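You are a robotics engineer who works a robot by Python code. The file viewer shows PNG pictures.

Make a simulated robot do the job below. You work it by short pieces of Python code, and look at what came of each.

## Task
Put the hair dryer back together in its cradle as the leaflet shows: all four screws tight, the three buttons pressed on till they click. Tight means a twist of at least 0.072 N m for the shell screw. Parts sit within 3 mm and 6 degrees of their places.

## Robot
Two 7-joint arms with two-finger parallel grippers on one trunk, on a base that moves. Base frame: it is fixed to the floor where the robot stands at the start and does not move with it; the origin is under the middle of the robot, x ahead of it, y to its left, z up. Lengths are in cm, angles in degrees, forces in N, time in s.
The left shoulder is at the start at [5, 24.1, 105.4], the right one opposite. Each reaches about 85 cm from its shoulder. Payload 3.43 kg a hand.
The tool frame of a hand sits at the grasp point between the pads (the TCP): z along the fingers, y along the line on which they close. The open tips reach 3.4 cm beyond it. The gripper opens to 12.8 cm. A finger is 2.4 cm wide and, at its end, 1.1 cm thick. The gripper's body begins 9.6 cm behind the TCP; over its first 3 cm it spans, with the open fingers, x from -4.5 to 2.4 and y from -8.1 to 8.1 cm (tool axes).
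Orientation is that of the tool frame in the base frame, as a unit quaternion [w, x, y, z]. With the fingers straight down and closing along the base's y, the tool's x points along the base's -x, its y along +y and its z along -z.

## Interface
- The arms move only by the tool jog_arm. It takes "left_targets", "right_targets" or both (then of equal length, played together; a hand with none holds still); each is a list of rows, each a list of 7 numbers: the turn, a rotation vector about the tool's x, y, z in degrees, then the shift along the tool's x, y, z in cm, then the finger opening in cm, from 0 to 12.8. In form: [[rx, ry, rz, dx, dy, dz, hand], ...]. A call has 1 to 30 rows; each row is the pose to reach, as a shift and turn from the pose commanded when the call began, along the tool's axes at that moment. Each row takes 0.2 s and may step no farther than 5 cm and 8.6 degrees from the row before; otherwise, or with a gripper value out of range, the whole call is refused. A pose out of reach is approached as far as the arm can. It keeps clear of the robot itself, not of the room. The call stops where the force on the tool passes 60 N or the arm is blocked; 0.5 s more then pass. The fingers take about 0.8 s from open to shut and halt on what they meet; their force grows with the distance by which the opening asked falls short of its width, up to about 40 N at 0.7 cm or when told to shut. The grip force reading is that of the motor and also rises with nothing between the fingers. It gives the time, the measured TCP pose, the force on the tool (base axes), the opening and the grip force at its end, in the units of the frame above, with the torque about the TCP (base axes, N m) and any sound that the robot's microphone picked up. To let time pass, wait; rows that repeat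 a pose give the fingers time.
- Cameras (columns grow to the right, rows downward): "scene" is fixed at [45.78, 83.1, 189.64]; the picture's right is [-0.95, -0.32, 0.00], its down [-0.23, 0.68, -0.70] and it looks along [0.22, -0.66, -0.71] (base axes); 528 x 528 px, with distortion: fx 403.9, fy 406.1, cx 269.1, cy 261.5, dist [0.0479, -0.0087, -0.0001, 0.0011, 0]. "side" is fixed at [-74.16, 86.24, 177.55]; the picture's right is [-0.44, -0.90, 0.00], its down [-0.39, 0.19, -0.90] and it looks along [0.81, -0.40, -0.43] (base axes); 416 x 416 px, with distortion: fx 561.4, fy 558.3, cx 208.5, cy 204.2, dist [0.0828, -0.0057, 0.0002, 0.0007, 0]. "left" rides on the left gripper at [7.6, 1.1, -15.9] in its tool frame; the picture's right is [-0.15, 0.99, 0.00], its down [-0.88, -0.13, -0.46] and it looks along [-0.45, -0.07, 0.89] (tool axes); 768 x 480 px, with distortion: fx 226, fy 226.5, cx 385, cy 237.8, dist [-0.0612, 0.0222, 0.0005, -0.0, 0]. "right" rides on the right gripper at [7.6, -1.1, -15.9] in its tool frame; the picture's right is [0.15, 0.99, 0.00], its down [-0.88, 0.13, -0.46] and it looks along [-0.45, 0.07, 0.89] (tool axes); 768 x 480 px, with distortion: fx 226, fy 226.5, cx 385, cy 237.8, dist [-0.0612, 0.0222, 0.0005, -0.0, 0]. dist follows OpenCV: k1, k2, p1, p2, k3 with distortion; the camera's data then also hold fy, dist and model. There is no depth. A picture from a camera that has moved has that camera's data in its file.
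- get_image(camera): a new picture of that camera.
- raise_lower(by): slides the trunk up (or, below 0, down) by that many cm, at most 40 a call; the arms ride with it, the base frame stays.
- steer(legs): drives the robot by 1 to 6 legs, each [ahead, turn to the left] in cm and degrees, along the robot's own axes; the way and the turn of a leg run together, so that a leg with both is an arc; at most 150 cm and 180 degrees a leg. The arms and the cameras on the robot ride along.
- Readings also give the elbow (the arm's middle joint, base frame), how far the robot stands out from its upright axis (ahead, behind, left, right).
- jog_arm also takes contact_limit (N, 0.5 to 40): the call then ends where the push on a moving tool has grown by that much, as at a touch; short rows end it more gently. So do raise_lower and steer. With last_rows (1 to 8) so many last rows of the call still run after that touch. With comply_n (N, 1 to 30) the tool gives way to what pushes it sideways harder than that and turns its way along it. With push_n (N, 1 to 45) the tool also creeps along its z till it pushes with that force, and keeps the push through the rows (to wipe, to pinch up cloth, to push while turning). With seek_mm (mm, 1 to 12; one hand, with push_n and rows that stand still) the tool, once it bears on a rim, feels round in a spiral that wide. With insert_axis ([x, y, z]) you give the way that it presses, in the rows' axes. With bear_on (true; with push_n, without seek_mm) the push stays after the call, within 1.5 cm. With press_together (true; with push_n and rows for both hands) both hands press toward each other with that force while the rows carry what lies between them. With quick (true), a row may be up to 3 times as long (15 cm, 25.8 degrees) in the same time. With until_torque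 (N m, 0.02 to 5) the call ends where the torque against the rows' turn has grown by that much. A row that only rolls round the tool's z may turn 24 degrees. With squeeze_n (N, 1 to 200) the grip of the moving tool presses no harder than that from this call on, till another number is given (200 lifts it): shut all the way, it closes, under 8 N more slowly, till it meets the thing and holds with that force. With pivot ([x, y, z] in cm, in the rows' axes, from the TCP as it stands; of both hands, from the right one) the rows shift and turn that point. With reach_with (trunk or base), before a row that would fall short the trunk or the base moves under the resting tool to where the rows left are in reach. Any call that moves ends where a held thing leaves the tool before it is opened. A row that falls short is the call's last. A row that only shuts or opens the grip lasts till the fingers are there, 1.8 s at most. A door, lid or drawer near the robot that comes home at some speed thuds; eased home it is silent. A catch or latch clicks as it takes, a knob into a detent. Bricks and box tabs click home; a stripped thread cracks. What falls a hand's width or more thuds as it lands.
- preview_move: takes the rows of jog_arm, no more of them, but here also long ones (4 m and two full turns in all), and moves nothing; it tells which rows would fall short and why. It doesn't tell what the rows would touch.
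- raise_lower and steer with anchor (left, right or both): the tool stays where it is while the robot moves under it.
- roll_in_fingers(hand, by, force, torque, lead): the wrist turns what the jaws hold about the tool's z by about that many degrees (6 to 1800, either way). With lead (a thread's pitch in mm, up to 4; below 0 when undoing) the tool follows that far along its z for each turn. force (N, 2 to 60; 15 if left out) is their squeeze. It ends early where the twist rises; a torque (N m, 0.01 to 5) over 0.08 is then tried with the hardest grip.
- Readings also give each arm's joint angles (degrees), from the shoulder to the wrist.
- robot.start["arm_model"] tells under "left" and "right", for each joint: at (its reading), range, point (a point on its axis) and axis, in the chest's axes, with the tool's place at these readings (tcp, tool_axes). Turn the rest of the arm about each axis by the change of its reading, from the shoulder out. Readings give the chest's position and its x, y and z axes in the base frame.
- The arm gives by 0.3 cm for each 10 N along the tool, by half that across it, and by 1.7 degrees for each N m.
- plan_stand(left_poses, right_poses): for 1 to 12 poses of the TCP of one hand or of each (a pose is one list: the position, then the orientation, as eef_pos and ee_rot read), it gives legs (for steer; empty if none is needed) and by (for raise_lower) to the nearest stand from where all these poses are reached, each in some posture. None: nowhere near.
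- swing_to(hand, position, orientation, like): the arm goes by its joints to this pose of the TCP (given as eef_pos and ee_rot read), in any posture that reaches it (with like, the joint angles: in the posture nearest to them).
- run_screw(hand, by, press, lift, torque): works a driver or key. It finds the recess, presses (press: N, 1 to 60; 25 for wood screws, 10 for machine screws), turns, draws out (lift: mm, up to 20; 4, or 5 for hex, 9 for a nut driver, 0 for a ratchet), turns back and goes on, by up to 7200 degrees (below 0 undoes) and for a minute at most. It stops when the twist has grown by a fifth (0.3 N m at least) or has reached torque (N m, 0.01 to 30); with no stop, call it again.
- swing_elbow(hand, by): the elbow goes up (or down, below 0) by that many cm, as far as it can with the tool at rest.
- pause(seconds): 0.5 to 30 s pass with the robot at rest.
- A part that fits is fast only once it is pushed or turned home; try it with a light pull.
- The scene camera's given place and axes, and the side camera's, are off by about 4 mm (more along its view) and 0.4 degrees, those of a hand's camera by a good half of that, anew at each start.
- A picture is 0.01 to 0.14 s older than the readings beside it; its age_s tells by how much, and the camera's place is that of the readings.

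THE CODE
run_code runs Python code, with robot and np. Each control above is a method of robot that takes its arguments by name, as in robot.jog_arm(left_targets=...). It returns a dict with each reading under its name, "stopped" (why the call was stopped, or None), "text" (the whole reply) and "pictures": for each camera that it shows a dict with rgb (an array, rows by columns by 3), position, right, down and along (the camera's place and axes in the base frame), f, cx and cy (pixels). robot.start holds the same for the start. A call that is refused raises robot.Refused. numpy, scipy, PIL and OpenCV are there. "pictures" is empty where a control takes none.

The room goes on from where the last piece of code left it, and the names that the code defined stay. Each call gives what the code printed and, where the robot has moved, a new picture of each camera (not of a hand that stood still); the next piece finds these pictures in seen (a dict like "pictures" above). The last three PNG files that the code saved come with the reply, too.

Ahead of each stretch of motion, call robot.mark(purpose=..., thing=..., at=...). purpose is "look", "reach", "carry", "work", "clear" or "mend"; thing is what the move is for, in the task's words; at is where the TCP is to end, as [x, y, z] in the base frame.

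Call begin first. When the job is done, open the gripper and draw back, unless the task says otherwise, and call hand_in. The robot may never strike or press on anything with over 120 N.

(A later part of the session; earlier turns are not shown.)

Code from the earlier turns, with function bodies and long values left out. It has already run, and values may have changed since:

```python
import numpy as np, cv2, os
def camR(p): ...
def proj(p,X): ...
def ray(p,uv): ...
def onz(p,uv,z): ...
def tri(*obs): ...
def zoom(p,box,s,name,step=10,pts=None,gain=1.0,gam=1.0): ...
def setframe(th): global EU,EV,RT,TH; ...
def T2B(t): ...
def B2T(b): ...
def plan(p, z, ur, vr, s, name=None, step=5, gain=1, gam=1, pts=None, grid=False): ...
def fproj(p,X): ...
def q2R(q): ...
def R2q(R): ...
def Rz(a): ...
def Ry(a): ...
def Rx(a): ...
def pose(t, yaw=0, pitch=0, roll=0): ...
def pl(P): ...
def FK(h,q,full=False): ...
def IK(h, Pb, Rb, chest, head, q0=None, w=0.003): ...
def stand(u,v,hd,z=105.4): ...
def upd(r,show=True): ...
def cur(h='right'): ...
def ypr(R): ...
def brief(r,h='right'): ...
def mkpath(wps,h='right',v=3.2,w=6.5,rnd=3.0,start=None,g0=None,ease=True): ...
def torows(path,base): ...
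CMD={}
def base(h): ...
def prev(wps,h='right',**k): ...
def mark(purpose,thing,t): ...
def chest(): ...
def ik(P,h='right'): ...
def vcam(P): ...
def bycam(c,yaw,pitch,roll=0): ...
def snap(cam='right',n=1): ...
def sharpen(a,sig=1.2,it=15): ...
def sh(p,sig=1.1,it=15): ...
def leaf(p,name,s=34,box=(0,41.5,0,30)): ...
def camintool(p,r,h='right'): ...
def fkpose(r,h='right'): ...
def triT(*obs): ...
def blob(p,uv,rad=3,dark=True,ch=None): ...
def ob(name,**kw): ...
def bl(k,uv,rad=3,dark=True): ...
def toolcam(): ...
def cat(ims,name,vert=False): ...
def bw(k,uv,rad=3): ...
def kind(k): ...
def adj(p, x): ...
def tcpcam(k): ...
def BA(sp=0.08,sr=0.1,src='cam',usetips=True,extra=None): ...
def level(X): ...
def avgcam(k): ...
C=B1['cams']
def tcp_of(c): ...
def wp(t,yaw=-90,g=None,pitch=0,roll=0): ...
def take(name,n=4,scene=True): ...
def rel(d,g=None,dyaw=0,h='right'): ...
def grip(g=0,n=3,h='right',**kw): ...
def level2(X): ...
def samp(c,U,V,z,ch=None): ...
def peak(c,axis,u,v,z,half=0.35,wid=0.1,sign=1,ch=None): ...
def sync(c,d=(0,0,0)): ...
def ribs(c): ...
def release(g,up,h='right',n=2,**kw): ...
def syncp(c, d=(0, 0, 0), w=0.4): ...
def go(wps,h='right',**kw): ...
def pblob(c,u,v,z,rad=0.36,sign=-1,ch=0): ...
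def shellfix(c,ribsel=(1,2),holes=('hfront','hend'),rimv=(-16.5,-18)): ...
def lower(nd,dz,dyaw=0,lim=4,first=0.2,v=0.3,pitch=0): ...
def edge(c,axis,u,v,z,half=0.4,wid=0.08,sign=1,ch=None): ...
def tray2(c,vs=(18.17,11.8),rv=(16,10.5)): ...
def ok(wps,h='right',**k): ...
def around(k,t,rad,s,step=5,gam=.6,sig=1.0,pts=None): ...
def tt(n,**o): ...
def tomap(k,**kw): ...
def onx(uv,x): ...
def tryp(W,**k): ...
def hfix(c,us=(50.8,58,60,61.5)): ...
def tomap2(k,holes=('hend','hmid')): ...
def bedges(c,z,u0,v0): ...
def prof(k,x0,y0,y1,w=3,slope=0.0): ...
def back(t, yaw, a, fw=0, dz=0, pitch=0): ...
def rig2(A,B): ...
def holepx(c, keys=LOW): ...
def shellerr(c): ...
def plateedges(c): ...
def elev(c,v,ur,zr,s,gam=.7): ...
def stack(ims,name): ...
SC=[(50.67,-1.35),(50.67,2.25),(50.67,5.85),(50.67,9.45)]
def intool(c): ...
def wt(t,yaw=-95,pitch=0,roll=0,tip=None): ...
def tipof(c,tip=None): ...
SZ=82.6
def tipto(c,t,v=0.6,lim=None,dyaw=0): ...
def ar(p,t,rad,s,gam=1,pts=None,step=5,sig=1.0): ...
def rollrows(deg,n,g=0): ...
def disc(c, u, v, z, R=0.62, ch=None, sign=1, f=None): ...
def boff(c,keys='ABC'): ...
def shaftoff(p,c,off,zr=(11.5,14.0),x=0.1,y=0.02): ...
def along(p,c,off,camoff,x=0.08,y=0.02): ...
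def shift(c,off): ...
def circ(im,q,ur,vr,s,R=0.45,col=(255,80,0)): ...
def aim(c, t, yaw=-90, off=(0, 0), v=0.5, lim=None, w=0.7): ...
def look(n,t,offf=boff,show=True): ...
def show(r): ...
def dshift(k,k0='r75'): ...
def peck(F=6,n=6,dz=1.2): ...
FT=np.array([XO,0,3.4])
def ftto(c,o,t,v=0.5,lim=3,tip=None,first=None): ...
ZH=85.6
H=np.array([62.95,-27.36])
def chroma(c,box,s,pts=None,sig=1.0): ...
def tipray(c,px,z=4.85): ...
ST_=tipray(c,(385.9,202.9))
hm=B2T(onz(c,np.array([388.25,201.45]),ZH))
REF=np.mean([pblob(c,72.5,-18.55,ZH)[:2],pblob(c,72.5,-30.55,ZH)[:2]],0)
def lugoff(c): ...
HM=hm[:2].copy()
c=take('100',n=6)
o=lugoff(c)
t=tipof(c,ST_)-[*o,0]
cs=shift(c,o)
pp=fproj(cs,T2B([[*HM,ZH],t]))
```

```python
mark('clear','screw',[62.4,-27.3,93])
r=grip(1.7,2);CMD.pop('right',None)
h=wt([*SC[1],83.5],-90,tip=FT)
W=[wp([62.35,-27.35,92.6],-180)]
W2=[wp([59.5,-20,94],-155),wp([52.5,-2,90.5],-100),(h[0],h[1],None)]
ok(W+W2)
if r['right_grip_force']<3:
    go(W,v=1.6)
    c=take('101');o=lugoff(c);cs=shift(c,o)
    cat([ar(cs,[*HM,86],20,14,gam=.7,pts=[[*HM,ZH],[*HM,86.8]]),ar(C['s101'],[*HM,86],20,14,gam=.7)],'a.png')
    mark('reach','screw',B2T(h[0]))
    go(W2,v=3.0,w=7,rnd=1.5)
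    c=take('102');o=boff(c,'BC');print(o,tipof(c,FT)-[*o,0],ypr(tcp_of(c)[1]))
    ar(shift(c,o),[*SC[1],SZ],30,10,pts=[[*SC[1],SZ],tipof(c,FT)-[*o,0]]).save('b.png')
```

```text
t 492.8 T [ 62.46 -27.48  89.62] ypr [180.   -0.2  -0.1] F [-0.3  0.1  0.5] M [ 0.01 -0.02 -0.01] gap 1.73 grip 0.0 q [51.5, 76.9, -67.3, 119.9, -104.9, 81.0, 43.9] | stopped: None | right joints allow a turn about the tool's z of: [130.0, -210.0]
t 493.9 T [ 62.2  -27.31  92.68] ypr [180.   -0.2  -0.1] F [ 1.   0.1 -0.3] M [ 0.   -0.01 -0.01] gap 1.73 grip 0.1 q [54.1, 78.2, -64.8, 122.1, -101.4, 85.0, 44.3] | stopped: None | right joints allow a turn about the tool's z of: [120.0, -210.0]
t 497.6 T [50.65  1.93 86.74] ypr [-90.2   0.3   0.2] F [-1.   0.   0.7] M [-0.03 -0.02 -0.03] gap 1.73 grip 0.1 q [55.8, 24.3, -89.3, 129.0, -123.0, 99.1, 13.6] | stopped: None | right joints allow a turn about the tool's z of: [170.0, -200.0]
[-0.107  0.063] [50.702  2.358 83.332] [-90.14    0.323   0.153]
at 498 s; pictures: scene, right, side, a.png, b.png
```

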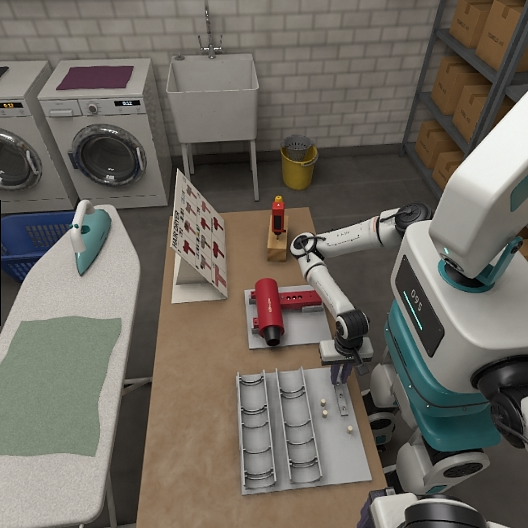

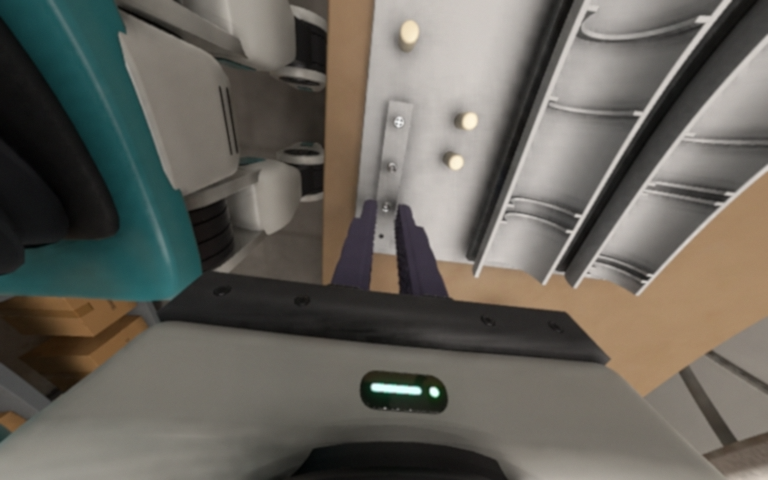

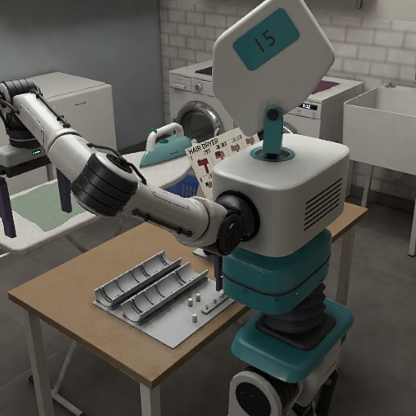

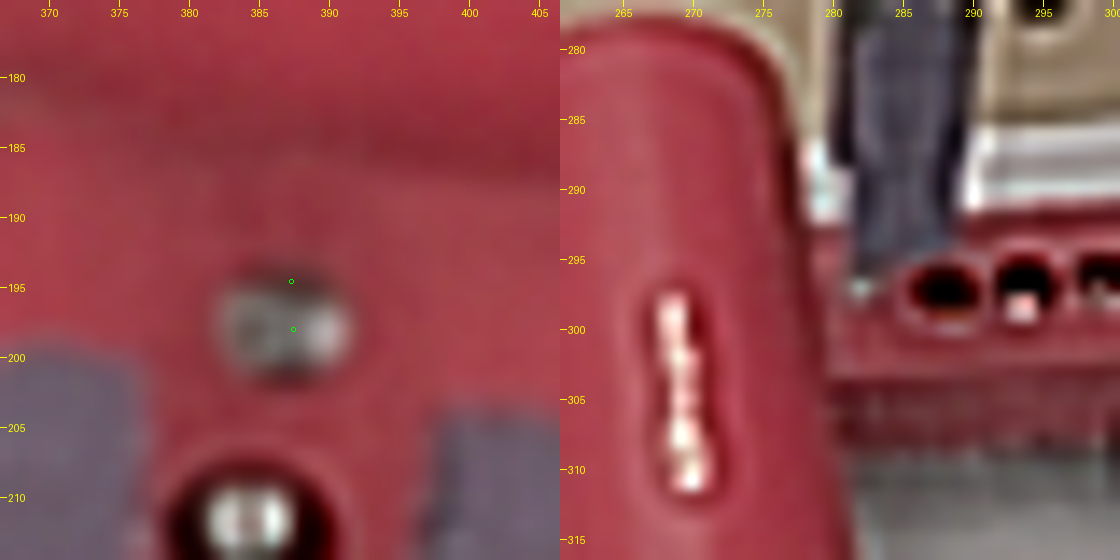

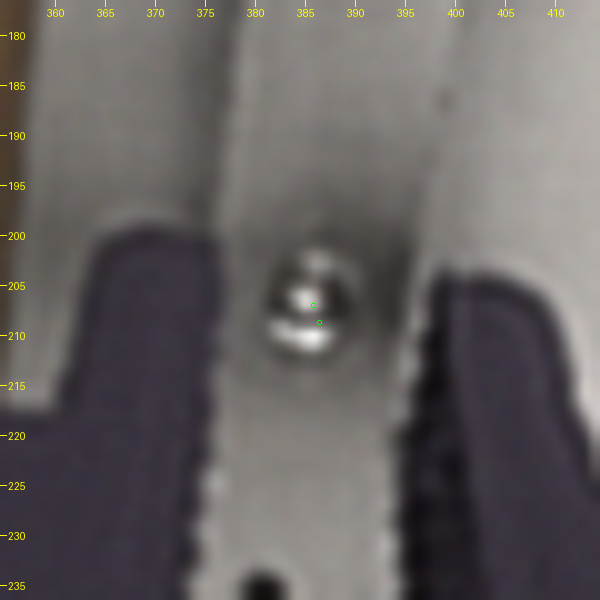

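```python
def pickscrew(n,i):
    c=C['r'+n];o=boff(c,'BC');tg=np.array([50.655,SC[i][1],82.02])
    r=ftto(c,o,tg)
    c=take(n+'b');o=boff(c,'BC');ft=tipof(c,FT)-[*o,0];print('at',(ft-tg).round(2))
    if abs(ft[0]-tg[0])>0.13 or abs(ft[1]-tg[1])>0.2 or abs(ft[2]-tg[2])>0.2:
        r=ftto(c,o,tg,v=0.2);c=take(n+'b');o=boff(c,'BC');ft=tipof(c,FT)-[*o,0];print('at',(ft-tg).round(2))
    r=grip(0,2,squeeze_n=12)
    assert 0.7<r['right_finger_gap']<0.95
    return ft-tg
ST0=np.array([0.52,0,4.85])
e=pickscrew('102',1)
HF=np.array([72.45,-18.55])
W=[rel([0,0,2.2]),wt([52.5,1.5,85.5],-88,tip=ST0),wt([63,-6,90],-45,tip=ST0),wt([72.7,-17.8,89.8],0,tip=ST0),wt([HF[0]-0.05,HF[1]+0.3,86.6],0,tip=ST0)]
ok(W)
mark('carry','screw',B2T(W[-1][0]))
go(W[:1],v=0.8)
c=take('103',n=8)
go(W[1:],v=2.6,w=7,rnd=1.2)
c=take('104',n=8);t=tipof(c,ST0);print(t.round(2),ypr(tcp_of(c)[1]))
pp=fproj(c,T2B([[*HF,ZH],t]));print(pp)
cat([chroma(c,(374,190,400,220),18,pp),zoom(sh(c,1.0,20),(374,190,400,220),18,None,5,pts=pp,gam=.6),zoom(sh(C['r103'],1.0,20),(374,190,400,220),18,None,5,pts=pp[1:],gam=1)],'a.png')
```

```text
t 498.9 T [50.69  1.68 85.43] ypr [-90.3   0.4   0.1] F [0.6 0.4 0.4] M [ 0.01 -0.02  0.  ] gap 1.73 grip 0.0 q [54.7, 25.1, -90.8, 128.2, -125.1, 97.4, 12.8] | stopped: None | right joints allow a turn about the tool's z of: [170.0, -200.0]
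at [-0.08 -0.14  0.  ]
t 500.1 T [50.6   1.65 85.52] ypr [-90.3   0.4   0.1] F [ 0.2 -0.8 -0.4] M [-0.    0.01  0.03] gap 0.81 grip 28.9 q [54.7, 25.1, -90.7, 128.4, -125.0, 97.5, 12.8] | stopped: None | right joints allow a turn about the tool's z of: [170.0, -200.0]
t 501.4 T [50.61  1.76 87.76] ypr [-90.3   0.2   0.1] F [-0.7 -0.9 -0.6] M [-0.    0.01 -0.01] gap 0.81 grip 28.8 q [56.5, 24.5, -88.4, 130.3, -121.6, 100.1, 14.3] | stopped: None | right joints allow a turn about the tool's z of: [170.0, -200.0]
t 505.5 T [ 72.97 -18.24  91.48] ypr [-0.5  0.4 -0.3] F [-0.2  0.3 -0.2] M [-0.    0.01 -0.01] gap 0.81 grip 29.1 q [71.7, 51.8, -80.7, 100.5, -102.5, 87.0, -129.9] | stopped: None | right joints allow a turn about the tool's z of: [310.0, -40.0]
[ 72.41 -18.28  86.67] [-0.447  0.38  -0.305]
[[383.631 199.726]
 [386.391 203.274]]
at 505 s; pictures: scene, right, side, a.png
```

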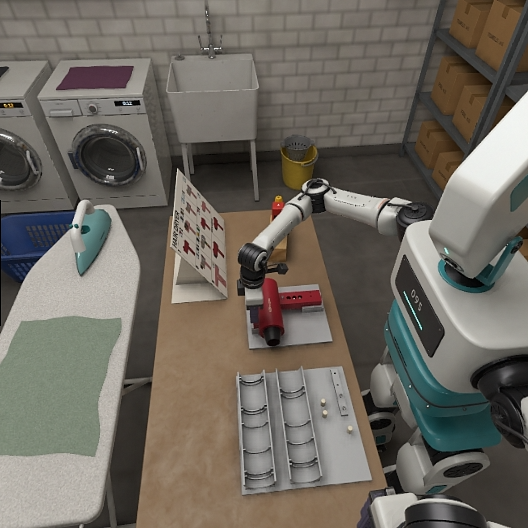

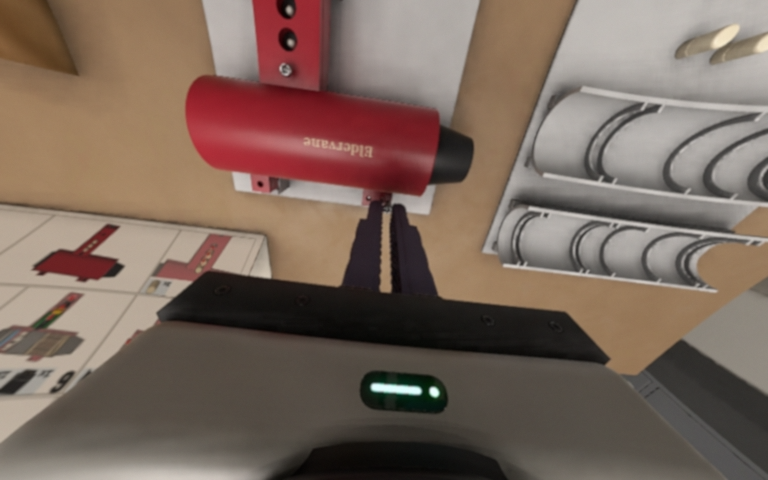

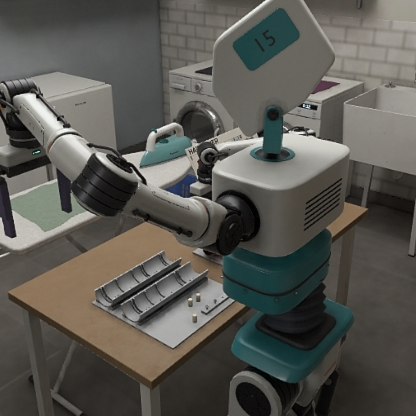

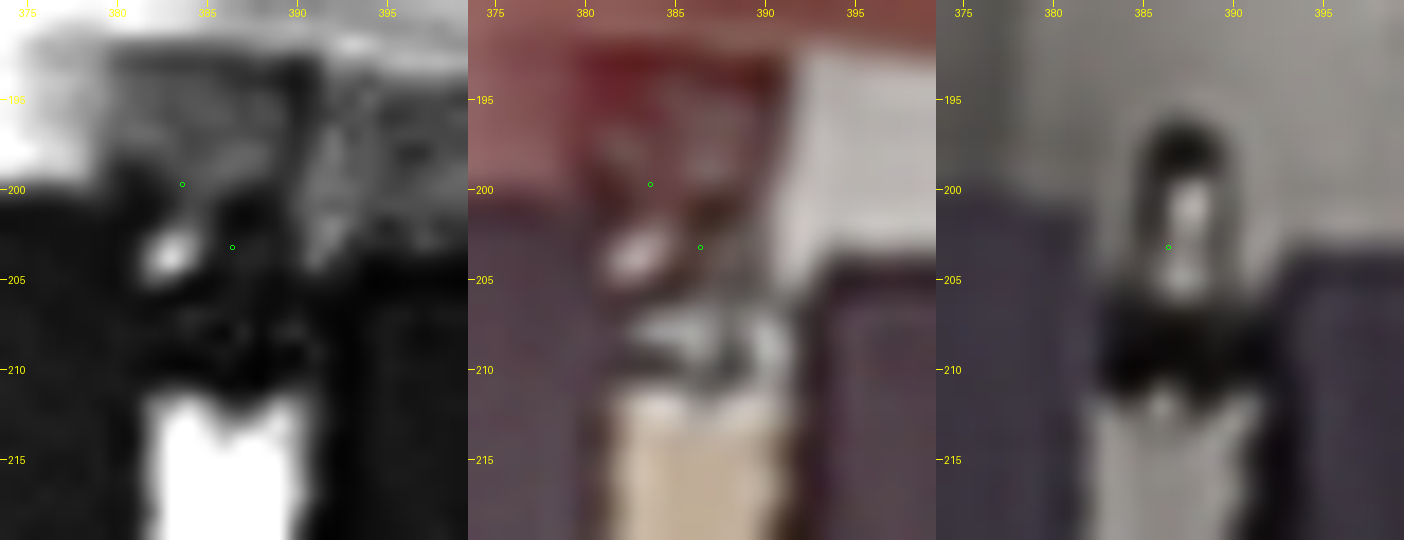

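```python
c=take('104',n=14,scene=False)
im=plan(sh(c,1.0,20),ZH,(70.5,75),(-32.5,-16),75,None,0.5,gain=1.6,gam=.55,pts=[HF,[72.45,-19.93],[72.45,-30.53]])
im2=cat([zoom(sh(c,1.0,20),(362,186,400,220),18,None,5,gain=1.8,gam=.6,pts=fproj(c,T2B([[*HF,ZH],[72.45,-19.93,ZH]]))),zoom(sh(C['r103'],1.0,20),(374,186,400,220),18,None,5,gam=1)],'b.png')
im.save('a.png')
print(pblob(c,72.45,-30.53,ZH),pblob(c,72.45,-19.93,ZH,rad=0.3))
print(disc(c,59.05,-27.35,ZH,R=0.68,ch=0,sign=-1),disc(c,60.95,-27.35,ZH,R=0.68,ch=0,sign=-1))
for k in ('r71','r101','r98'): print(k,disc(C[k],57.15,-27.35,ZH,R=0.68,ch=0,sign=-1),disc(C[k],59.05,-27.35,ZH,R=0.68,ch=0,sign=-1),disc(C[k],60.95,-27.35,ZH,R=0.68,ch=0,sign=-1),lugoff(C[k]))
```

```text
[ 72.458 -30.758 131.558] [ 72.937 -19.576  43.553]
[ 58.908 -27.504   0.727] [ 60.858 -27.51    0.697]
r71 [ 57.184 -27.367   0.656] [ 59.179 -27.456   0.768] [ 61.094 -27.394   0.637] [ 0.102 -0.047]
r101 [ 57.044 -27.398   0.677] [ 58.96  -27.399   0.67 ] [ 60.892 -27.414   0.665] [ 0.004 -0.115]
r98 [ 57.099 -27.283   0.669] [ 59.19  -27.32    0.567] [ 61.118 -27.573   0.75 ] [-0.  0.]
at 505 s; pictures: b.png, a.png
```

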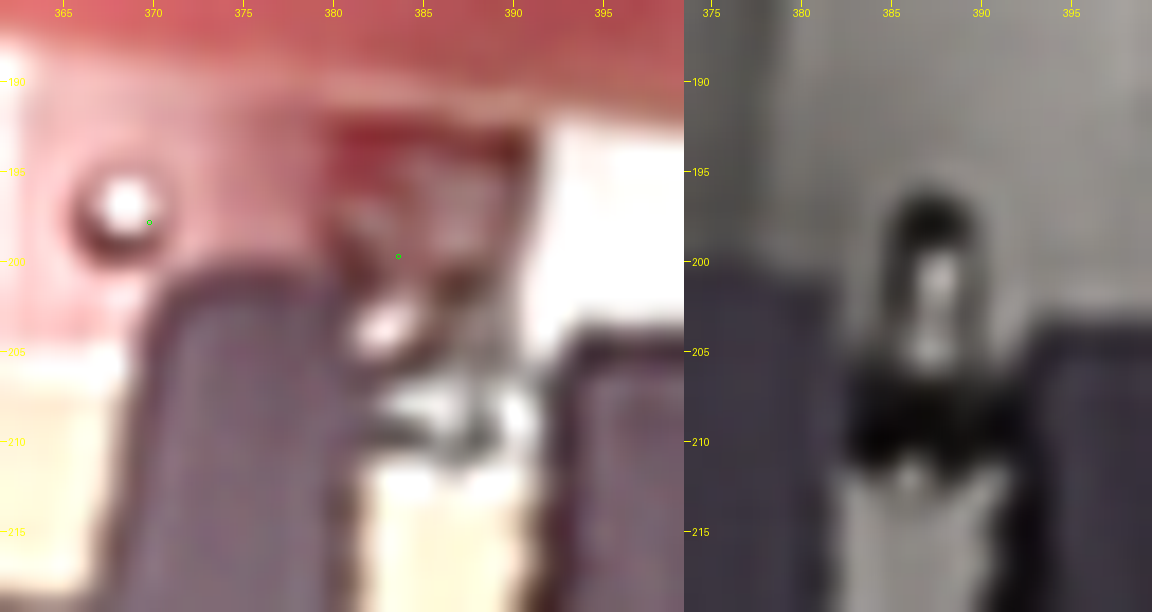

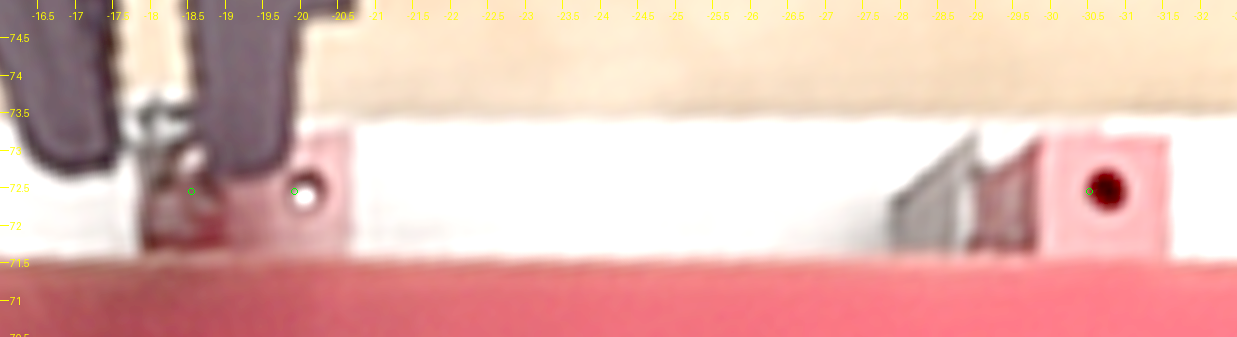

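```python
def redc(c):
    d=dict(c);a=c['rgb'].astype(np.float32);e=a[...,0]-a[...,1];d['rgb']=np.dstack([e]*3);return d
pa=pblob(redc(c),72.45,-20.08,ZH,rad=0.36);print(pa)
ST_=tipray(c,(387.3,201.7));print(ST_)
HM=pa[:2]+[0,1.39]
r=ftto(c,(0,0),[*HM,ZH+0.35],v=0.25,tip=ST_,lim=2.5)
c=take('105',n=10);pa2=pblob(redc(c),*pa[:2],ZH,rad=0.36);print(pa2,pblob(c,72.46,-30.76,ZH));o=pa2[:2]-pa[:2]
t=tipof(c,ST_)-[*o,0];print(o,t,t[:2]-HM)
cs=shift(c,o);pp=fproj(cs,T2B([[*HM,ZH],t,[*pa[:2],ZH]]))
zoom(sh(c,1.0,20),(362,186,400,220),20,'a.png',5,gain=1.6,gam=.6,pts=pp)
```

```text
[ 72.527 -19.984  22.626]
[0.686 0.062 4.85 ]
t 506.8 T [ 73.2  -18.71  90.74] ypr [-0.2  0.1 -0.2] F [ 1.2 -0.2  0.2] M [ 0.   -0.04 -0.03] gap 0.81 grip 29.5 q [71.1, 51.8, -80.9, 99.3, -102.6, 86.3, -131.4] | stopped: None | right joints allow a turn about the tool's z of: [320.0, -40.0]
[ 73.045 -19.727   4.851] [ 72.493 -30.723 137.183]
[0.518 0.258] [ 71.95  -18.922  85.969] [-0.577 -0.327]
at 507 s; pictures: scene, right, side, a.png
```

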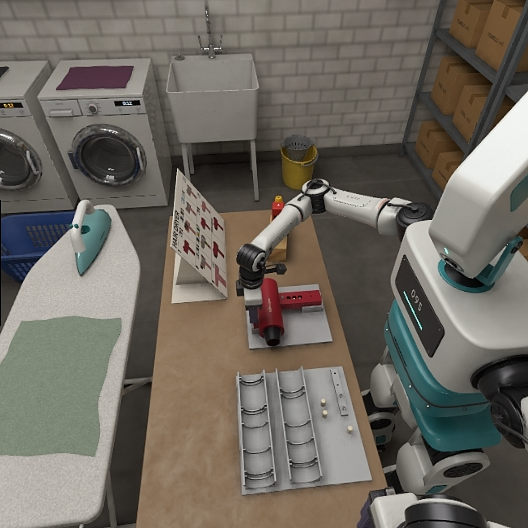

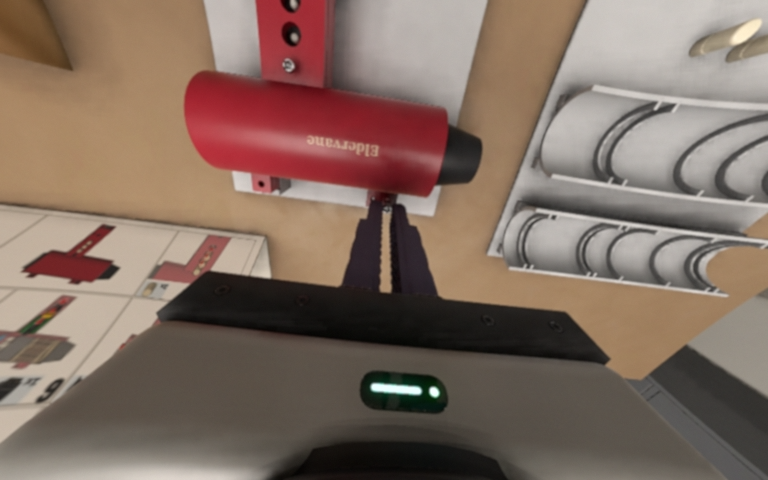

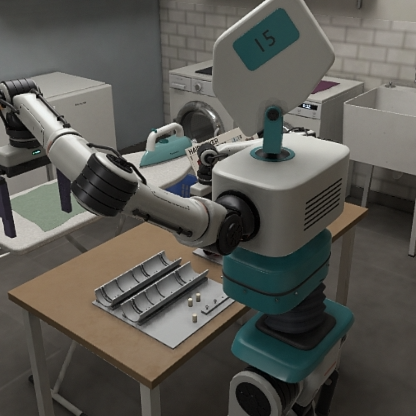

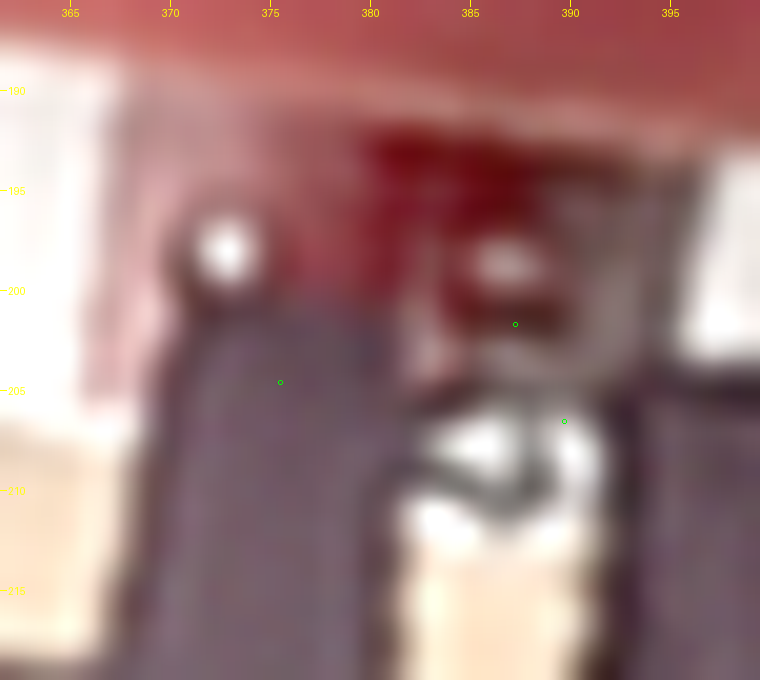

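```python
pa=B2T(onz(c,np.array([372.8,198.3]),ZH));t=tipof(c,ST_);print(pa,t,t[:2]-pa[:2]-[0,1.39])
d=pa[:2]+[0,1.39]-t[:2]
r=go([rel([d[0],d[1],-0.1]),rel([d[0],d[1],-1.45])],v=0.17,rnd=0,ease=False,contact_limit=2.5)
c=take('106',n=8);t=tipof(c,ST_);print(t,pblob(c,72.46,-30.76,ZH))
zoom(sh(c,1.0,20),(362,186,400,220),20,'a.png',5,gain=1.6,gam=.6,pts=fproj(c,T2B([[72.47,-18.66,ZH],t])))
```

```text
[ 72.454 -20.066  85.6  ] [ 72.468 -18.664  85.969] [0.014 0.012]
t 509.3 T [ 73.17 -18.61  89.44] ypr [-0.2 -0.  -0.2] F [-0.1  1.  -1. ] M [ 0.07 -0.01  0.  ] gap 0.81 grip 28.9 q [69.8, 51.5, -81.4, 98.7, -103.6, 84.8, -131.6] | stopped: stopped in row 9 (right hand): the force on the tool changed by as much as was asked; the commanded pose now lies on the row's line, as far along as the tool got | right joints allow a turn about the tool's z of: [310.0, -40.0] / stopped in row 9 (right hand): the force on the tool changed by as much as was asked; the commanded pose now lies on the row's line, as far along as the tool got
[ 72.396 -18.6    84.69 ] [ 72.418 -30.751 137.195]
at 509 s; pictures: scene, right, side, a.png
```

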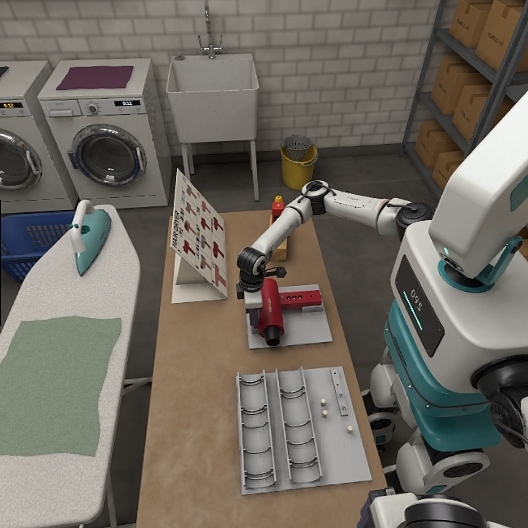

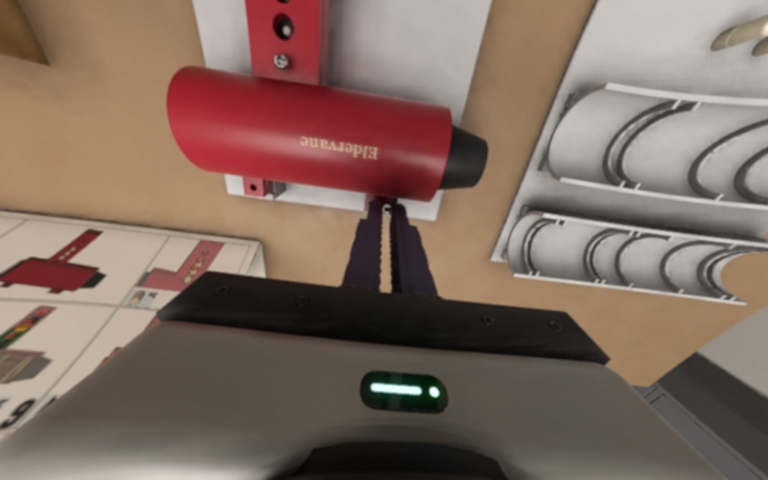

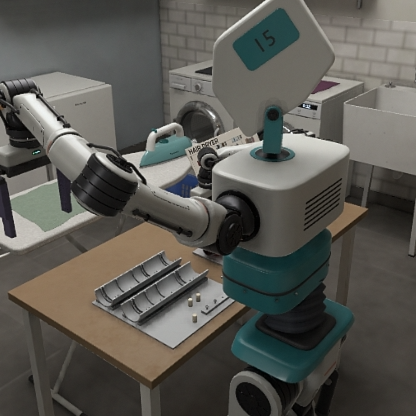

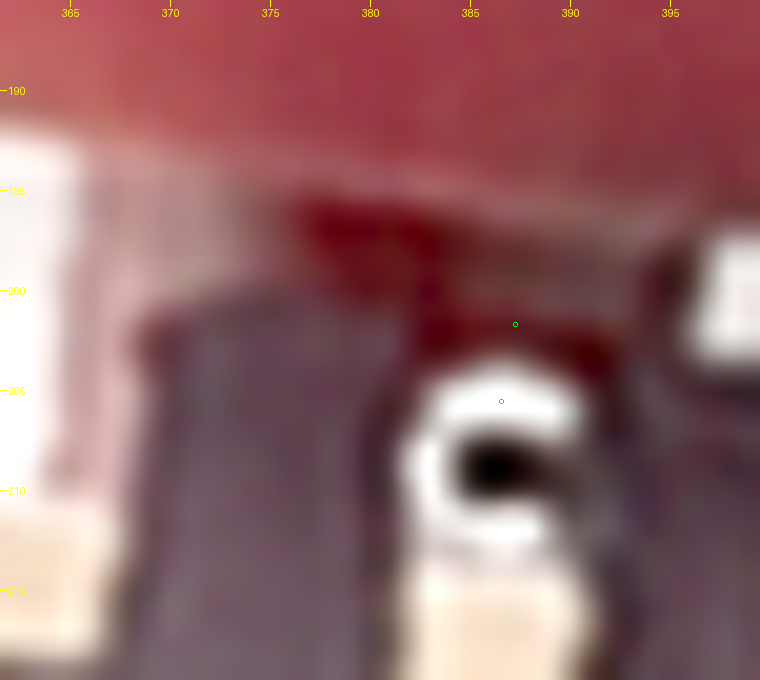

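```python
mark('clear','screw',[73.2,-18.6,93.5])
r=grip(1.7,2);CMD.pop('right',None)
h=wt([*SC[2],83.5],-90,tip=FT)
W=[wp([73.2,-18.6,93.4],0)]
W2=[wp([63,-5,94],-45),wp([52.0,4.3,90.0],-87),(h[0],h[1],None)]
ok(W+W2)
assert r['right_grip_force']<3
go(W,v=1.6)
c=take('107')
im1=ar(c,[72.45,-18.65,86],20,14,gam=.7,pts=[[72.45,-18.65,ZH],[72.45,-18.65,86.8]])
mark('reach','screw',B2T(h[0]))
go(W2,v=3.0,w=7,rnd=1.5)
c=take('108');o=boff(c,'BC');print(o,tipof(c,FT)-[*o,0],ypr(tcp_of(c)[1]))
cat([im1,ar(shift(c,o),[*SC[2],SZ],28,10,pts=[[*SC[2],SZ],tipof(c,FT)-[*o,0]])],'a.png')
```

```text
t 510.1 T [ 73.18 -18.71  89.72] ypr [-0.2  0.1 -0.2] F [-0.5  0.1 -0.9] M [ 0.    0.01 -0.01] gap 1.73 grip 0.1 q [70.0, 51.6, -81.3, 98.8, -103.4, 85.0, -131.6] | stopped: None | right joints allow a turn about the tool's z of: [310.0, -40.0]
t 511.4 T [ 73.23 -18.62  93.36] ypr [-0.2  0.1 -0.2] F [-0.4  0.2  0.5] M [-0.04  0.02  0.01] gap 1.73 grip 0.0 q [73.3, 52.2, -79.3, 100.6, -100.6, 89.4, -130.9] | stopped: None | right joints allow a turn about the tool's z of: [310.0, -40.0]
t 515.0 T [50.66  5.34 86.89] ypr [-89.8   0.3   0. ] F [ 0.4 -0.6 -0.3] M [ 0.01 -0.02  0.01] gap 1.73 grip 0.0 q [58.6, 17.3, -91.2, 124.2, -120.9, 98.0, 16.3] | stopped: None | right joints allow a turn about the tool's z of: [170.0, -200.0]
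[-0.003 -0.023] [50.614  5.885 83.542] [-89.827   0.193   0.034]
at 515 s; pictures: scene, right, side, a.png
```

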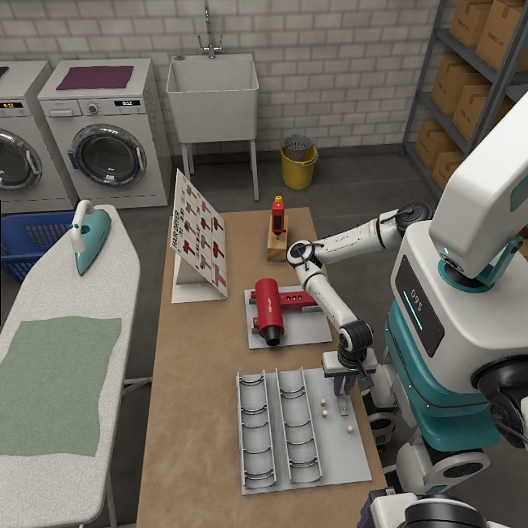

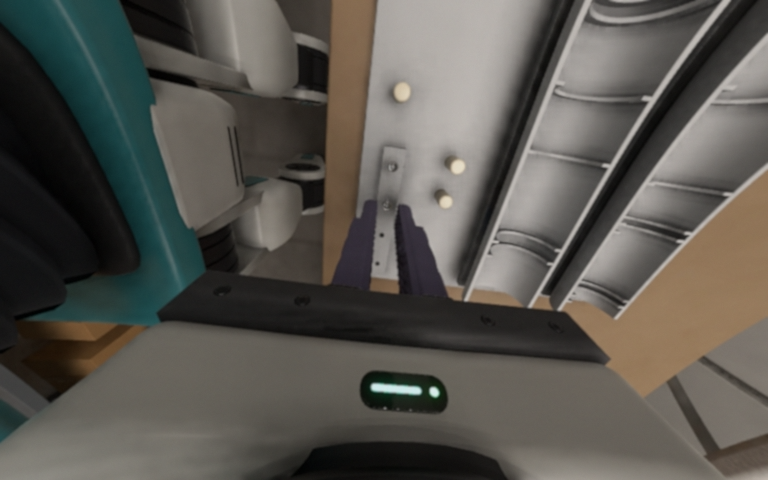

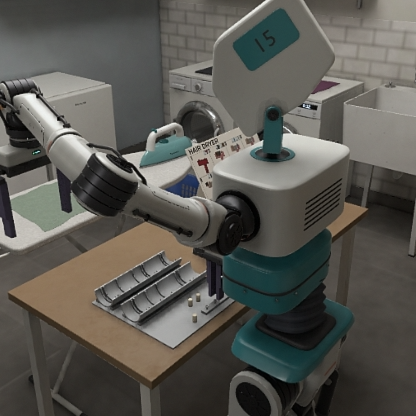

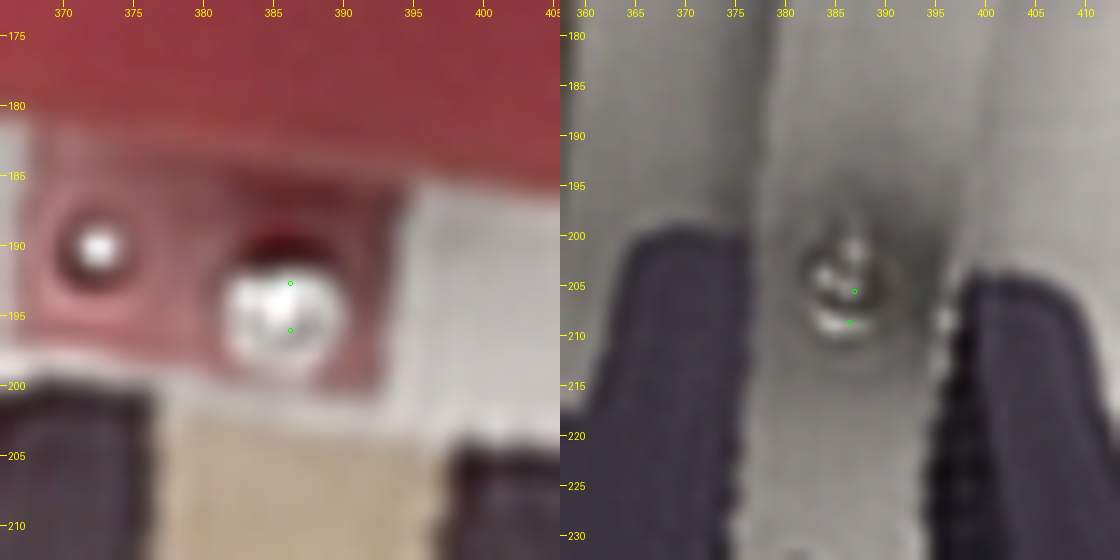

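```python
e=pickscrew('108',2)
HR=np.array([72.46,-30.68])
W=[rel([0,0,3.3]),wt([53,4,86.5],-88,tip=ST0),wt([63,-12,90.3],-45,tip=ST0),wt([72.7,-29.6,90.0],0,tip=ST0),wt([HR[0],HR[1]+0.45,86.7],0,tip=ST0)]
ok(W)
mark('carry','screw',B2T(W[-1][0]))
go(W[:1],v=1.0)
c=take('109',n=8)
go(W[1:],v=2.6,w=7,rnd=1.2)
c=take('110',n=10);t=tipof(c,ST0);print(t.round(2),ypr(tcp_of(c)[1]))
pp=fproj(c,T2B([[*HR,ZH],t]));print(pp)
cat([zoom(sh(c,1.0,20),(368,188,400,220),18,None,5,pts=pp,gain=1.5,gam=.6),zoom(sh(C['r109'],1.0,20),(368,188,400,220),18,None,5,pts=pp[1:],gam=1)],'a.png')
```

```text
t 516.4 T [50.81  5.42 85.36] ypr [-89.8   0.3   0. ] F [-0.2 -0.4  0.5] M [ 0.04 -0.01  0.  ] gap 1.73 grip 0.1 q [57.5, 17.7, -92.8, 122.7, -123.0, 96.1, 15.2] | stopped: None | right joints allow a turn about the tool's z of: [170.0, -200.0]
at [ 0.03 -0.   -0.01]
t 517.6 T [50.79  5.42 85.36] ypr [-90.3   0.1  -0.2] F [0.  0.3 1.1] M [ 0.02 -0.01 -0.01] gap 0.76 grip 28.5 q [57.4, 17.7, -92.8, 122.7, -123.0, 96.2, 15.7] | stopped: None | right joints allow a turn about the tool's z of: [170.0, -200.0]
t 519.1 T [50.79  5.37 88.78] ypr [-90.3   0.1  -0.2] F [-0.  -0.3  0.9] M [-0.01 -0.05  0.01] gap 0.76 grip 29.4 q [60.0, 17.0, -89.1, 125.6, -118.1, 100.0, 17.6] | stopped: None | right joints allow a turn about the tool's z of: [160.0, -200.0]
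t 523.5 T [ 72.89 -30.29  91.53] ypr [-0.2  0.   0.1] F [-0.1  0.4 -0.1] M [-0.   -0.01  0.  ] gap 0.76 grip 28.6 q [72.7, 65.3, -81.6, 95.2, -97.8, 83.2, -148.6] | stopped: None | right joints allow a turn about the tool's z of: [320.0, -20.0]
[ 72.31 -30.2   86.75] [-0.152  0.068  0.119]
[[381.299 200.264]
 [386.391 203.274]]
at 524 s; pictures: scene, right, side, a.png
```

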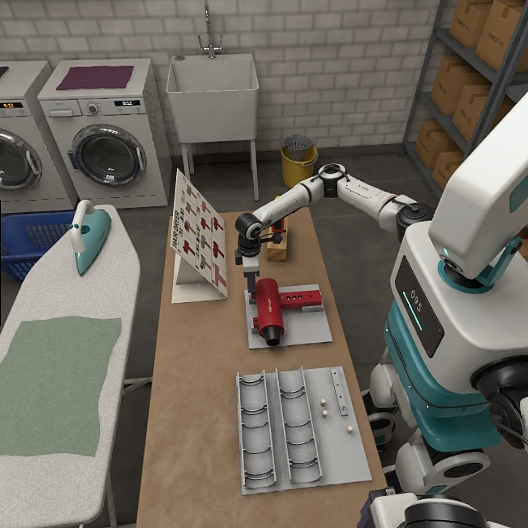

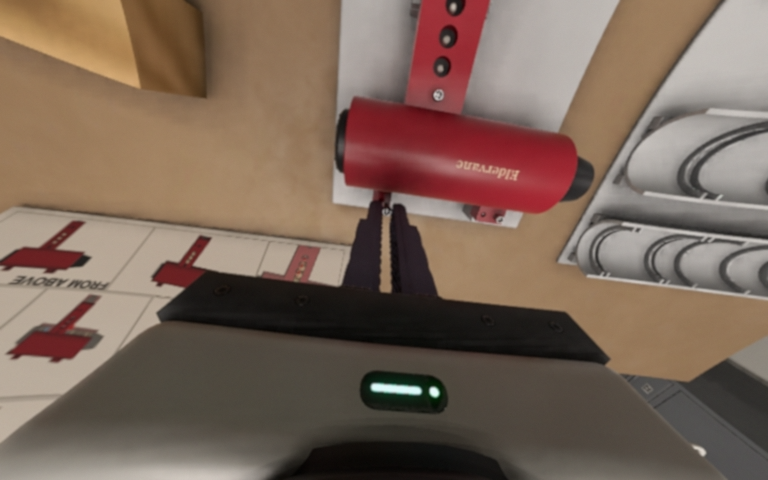

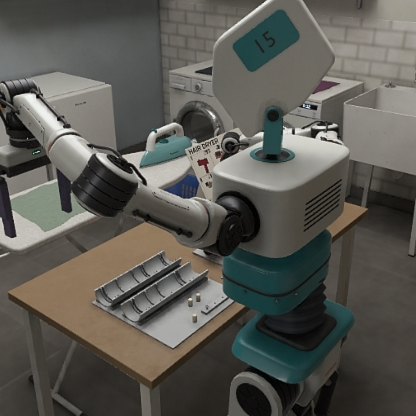

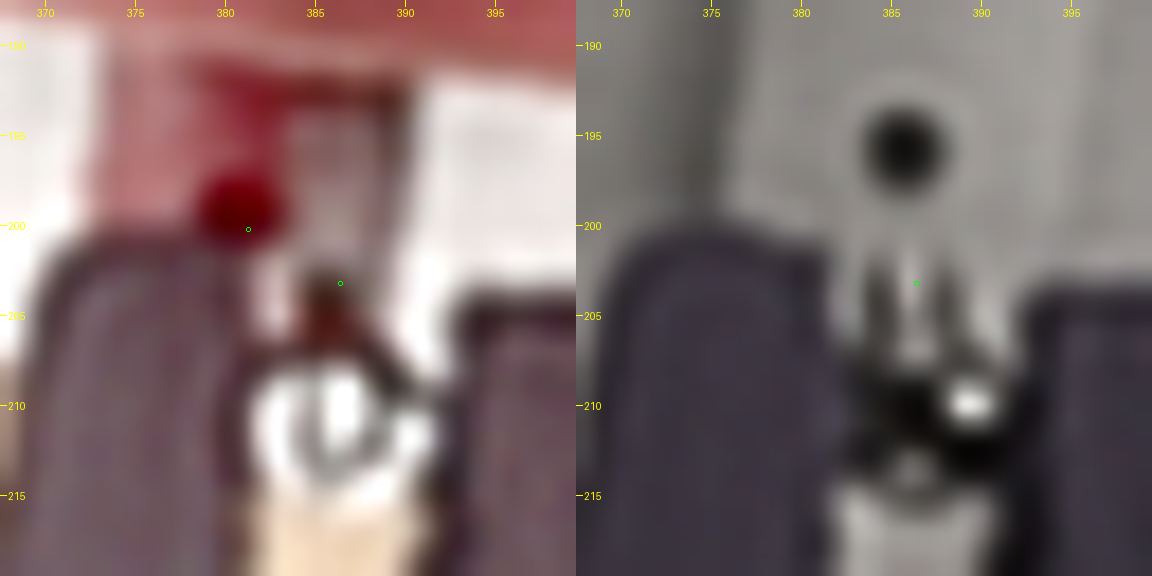

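```python
def bh(c):
    return np.mean([disc(c,u,-27.5,ZH,R=0.68,ch=0,sign=-1)[:2] for u in (58.95,60.85)],0)
ST_=tipray(c,(386.2,203.8));print(ST_)
HM=B2T(onz(c,np.array([380.8,199.4]),ZH))[:2];print(HM)
def lugedge(c): return np.array([edge(c,'u',71.55,-31.2,ZH,half=0.35,wid=0.15,sign=1,ch=1),edge(c,'v',72.0,-31.55,ZH,half=0.35,wid=0.2,sign=-1,ch=1)])
B0=bh(c);E0=lugedge(c);print(B0,E0)
r=ftto(c,(0,0),[*HM,ZH+0.35],v=0.25,tip=ST_,lim=2.5)
c=take('111',n=10);o=bh(c)-B0;print(o,lugedge(c)-E0)
t=tipof(c,ST_)-[*o,0];print(t,t[:2]-HM)
cs=shift(c,o);pp=fproj(cs,T2B([[*HM,ZH],t]))
zoom(sh(c,1.0,20),(368,188,400,220),20,'a.png',5,gain=1.6,gam=.6,pts=pp)
```

```text
[ 0.466 -0.01   4.85 ]
[ 72.379 -30.741]
[ 59.837 -27.455] [ 71.28  -31.595]
t 525.0 T [ 73.01 -30.7   90.81] ypr [-0.2  0.   0.1] F [0.4 0.5 0.2] M [-0.01 -0.02  0.  ] gap 0.76 grip 28.7 q [71.8, 65.4, -81.9, 94.0, -98.1, 82.0, -149.7] | stopped: None | right joints allow a turn about the tool's z of: [320.0, -20.0]
[0.061 0.009] [0.092 0.025]
[ 72.48  -30.818  85.917] [ 0.102 -0.077]
at 525 s; pictures: scene, right, side, a.png
```

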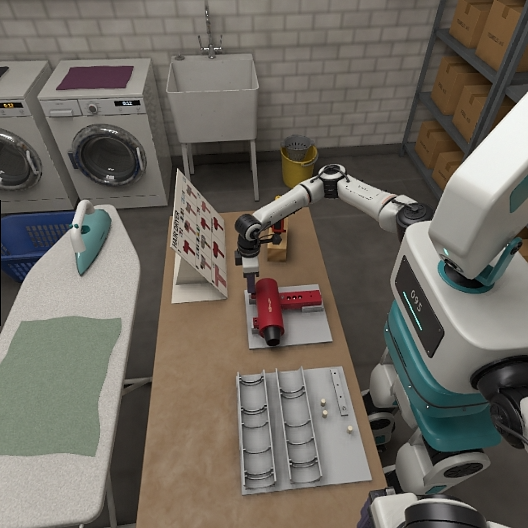

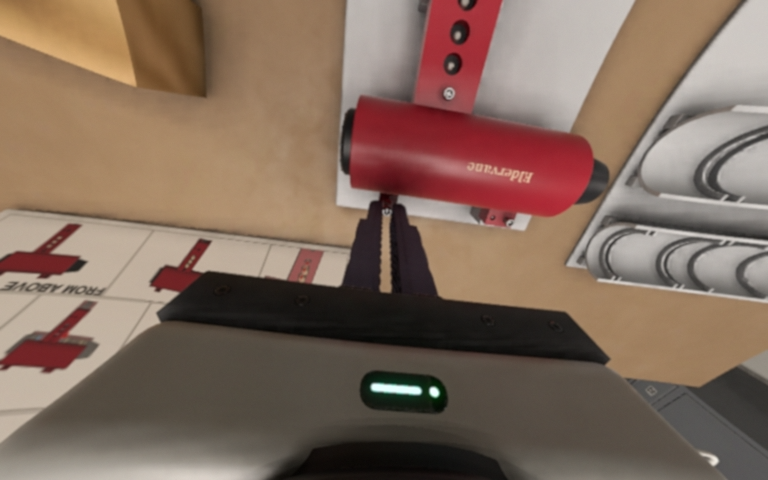

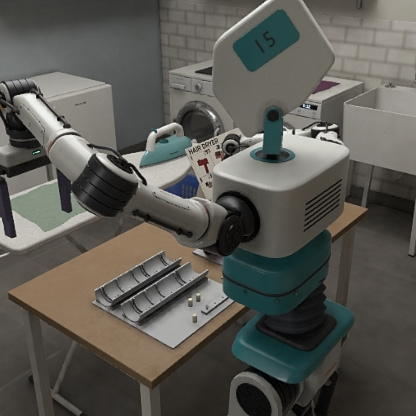

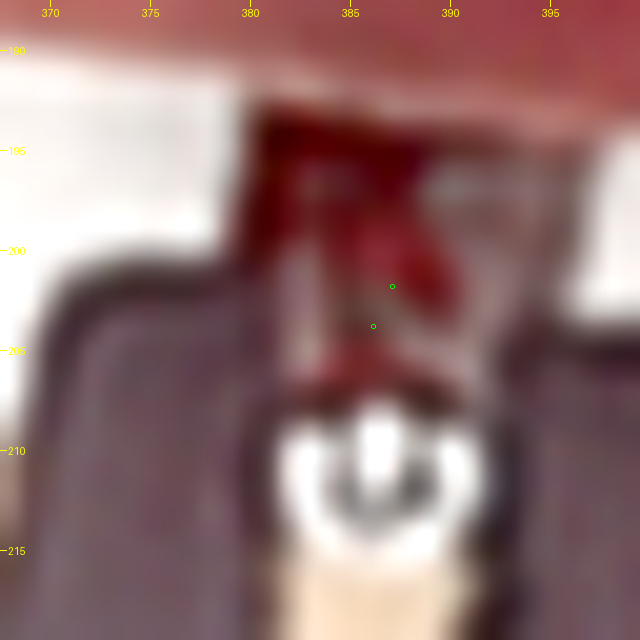

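```python
r=go([rel([-0.085,0.08,0.0]),rel([-0.085,0.08,-0.1]),rel([-0.085,0.08,-1.4])],v=0.12,rnd=0,ease=False,contact_limit=2.5)
c=take('112',n=8);o=bh(c)-B0;t=tipof(c,ST_)-[*o,0];print(o,t,t[:2]-HM)
cs=shift(c,o);pp=fproj(cs,T2B([[*HM,ZH],t]))
zoom(sh(c,1.0,20),(368,188,400,220),20,'a.png',5,gain=1.6,gam=.6,pts=pp)
```

```text
t 527.9 T [ 72.99 -30.65  89.34] ypr [-0.2  0.   0.1] F [-0.4  0.3 -0.3] M [0.07 0.04 0.02] gap 0.76 grip 28.7 q [70.4, 65.0, -82.4, 93.7, -98.9, 80.2, -149.6] | stopped: None | right joints allow a turn about the tool's z of: [320.0, -20.0]
[0.022 0.01 ] [ 72.379 -30.708  84.593] [0.001 0.033]
at 528 s; pictures: scene, right, side, a.png
```

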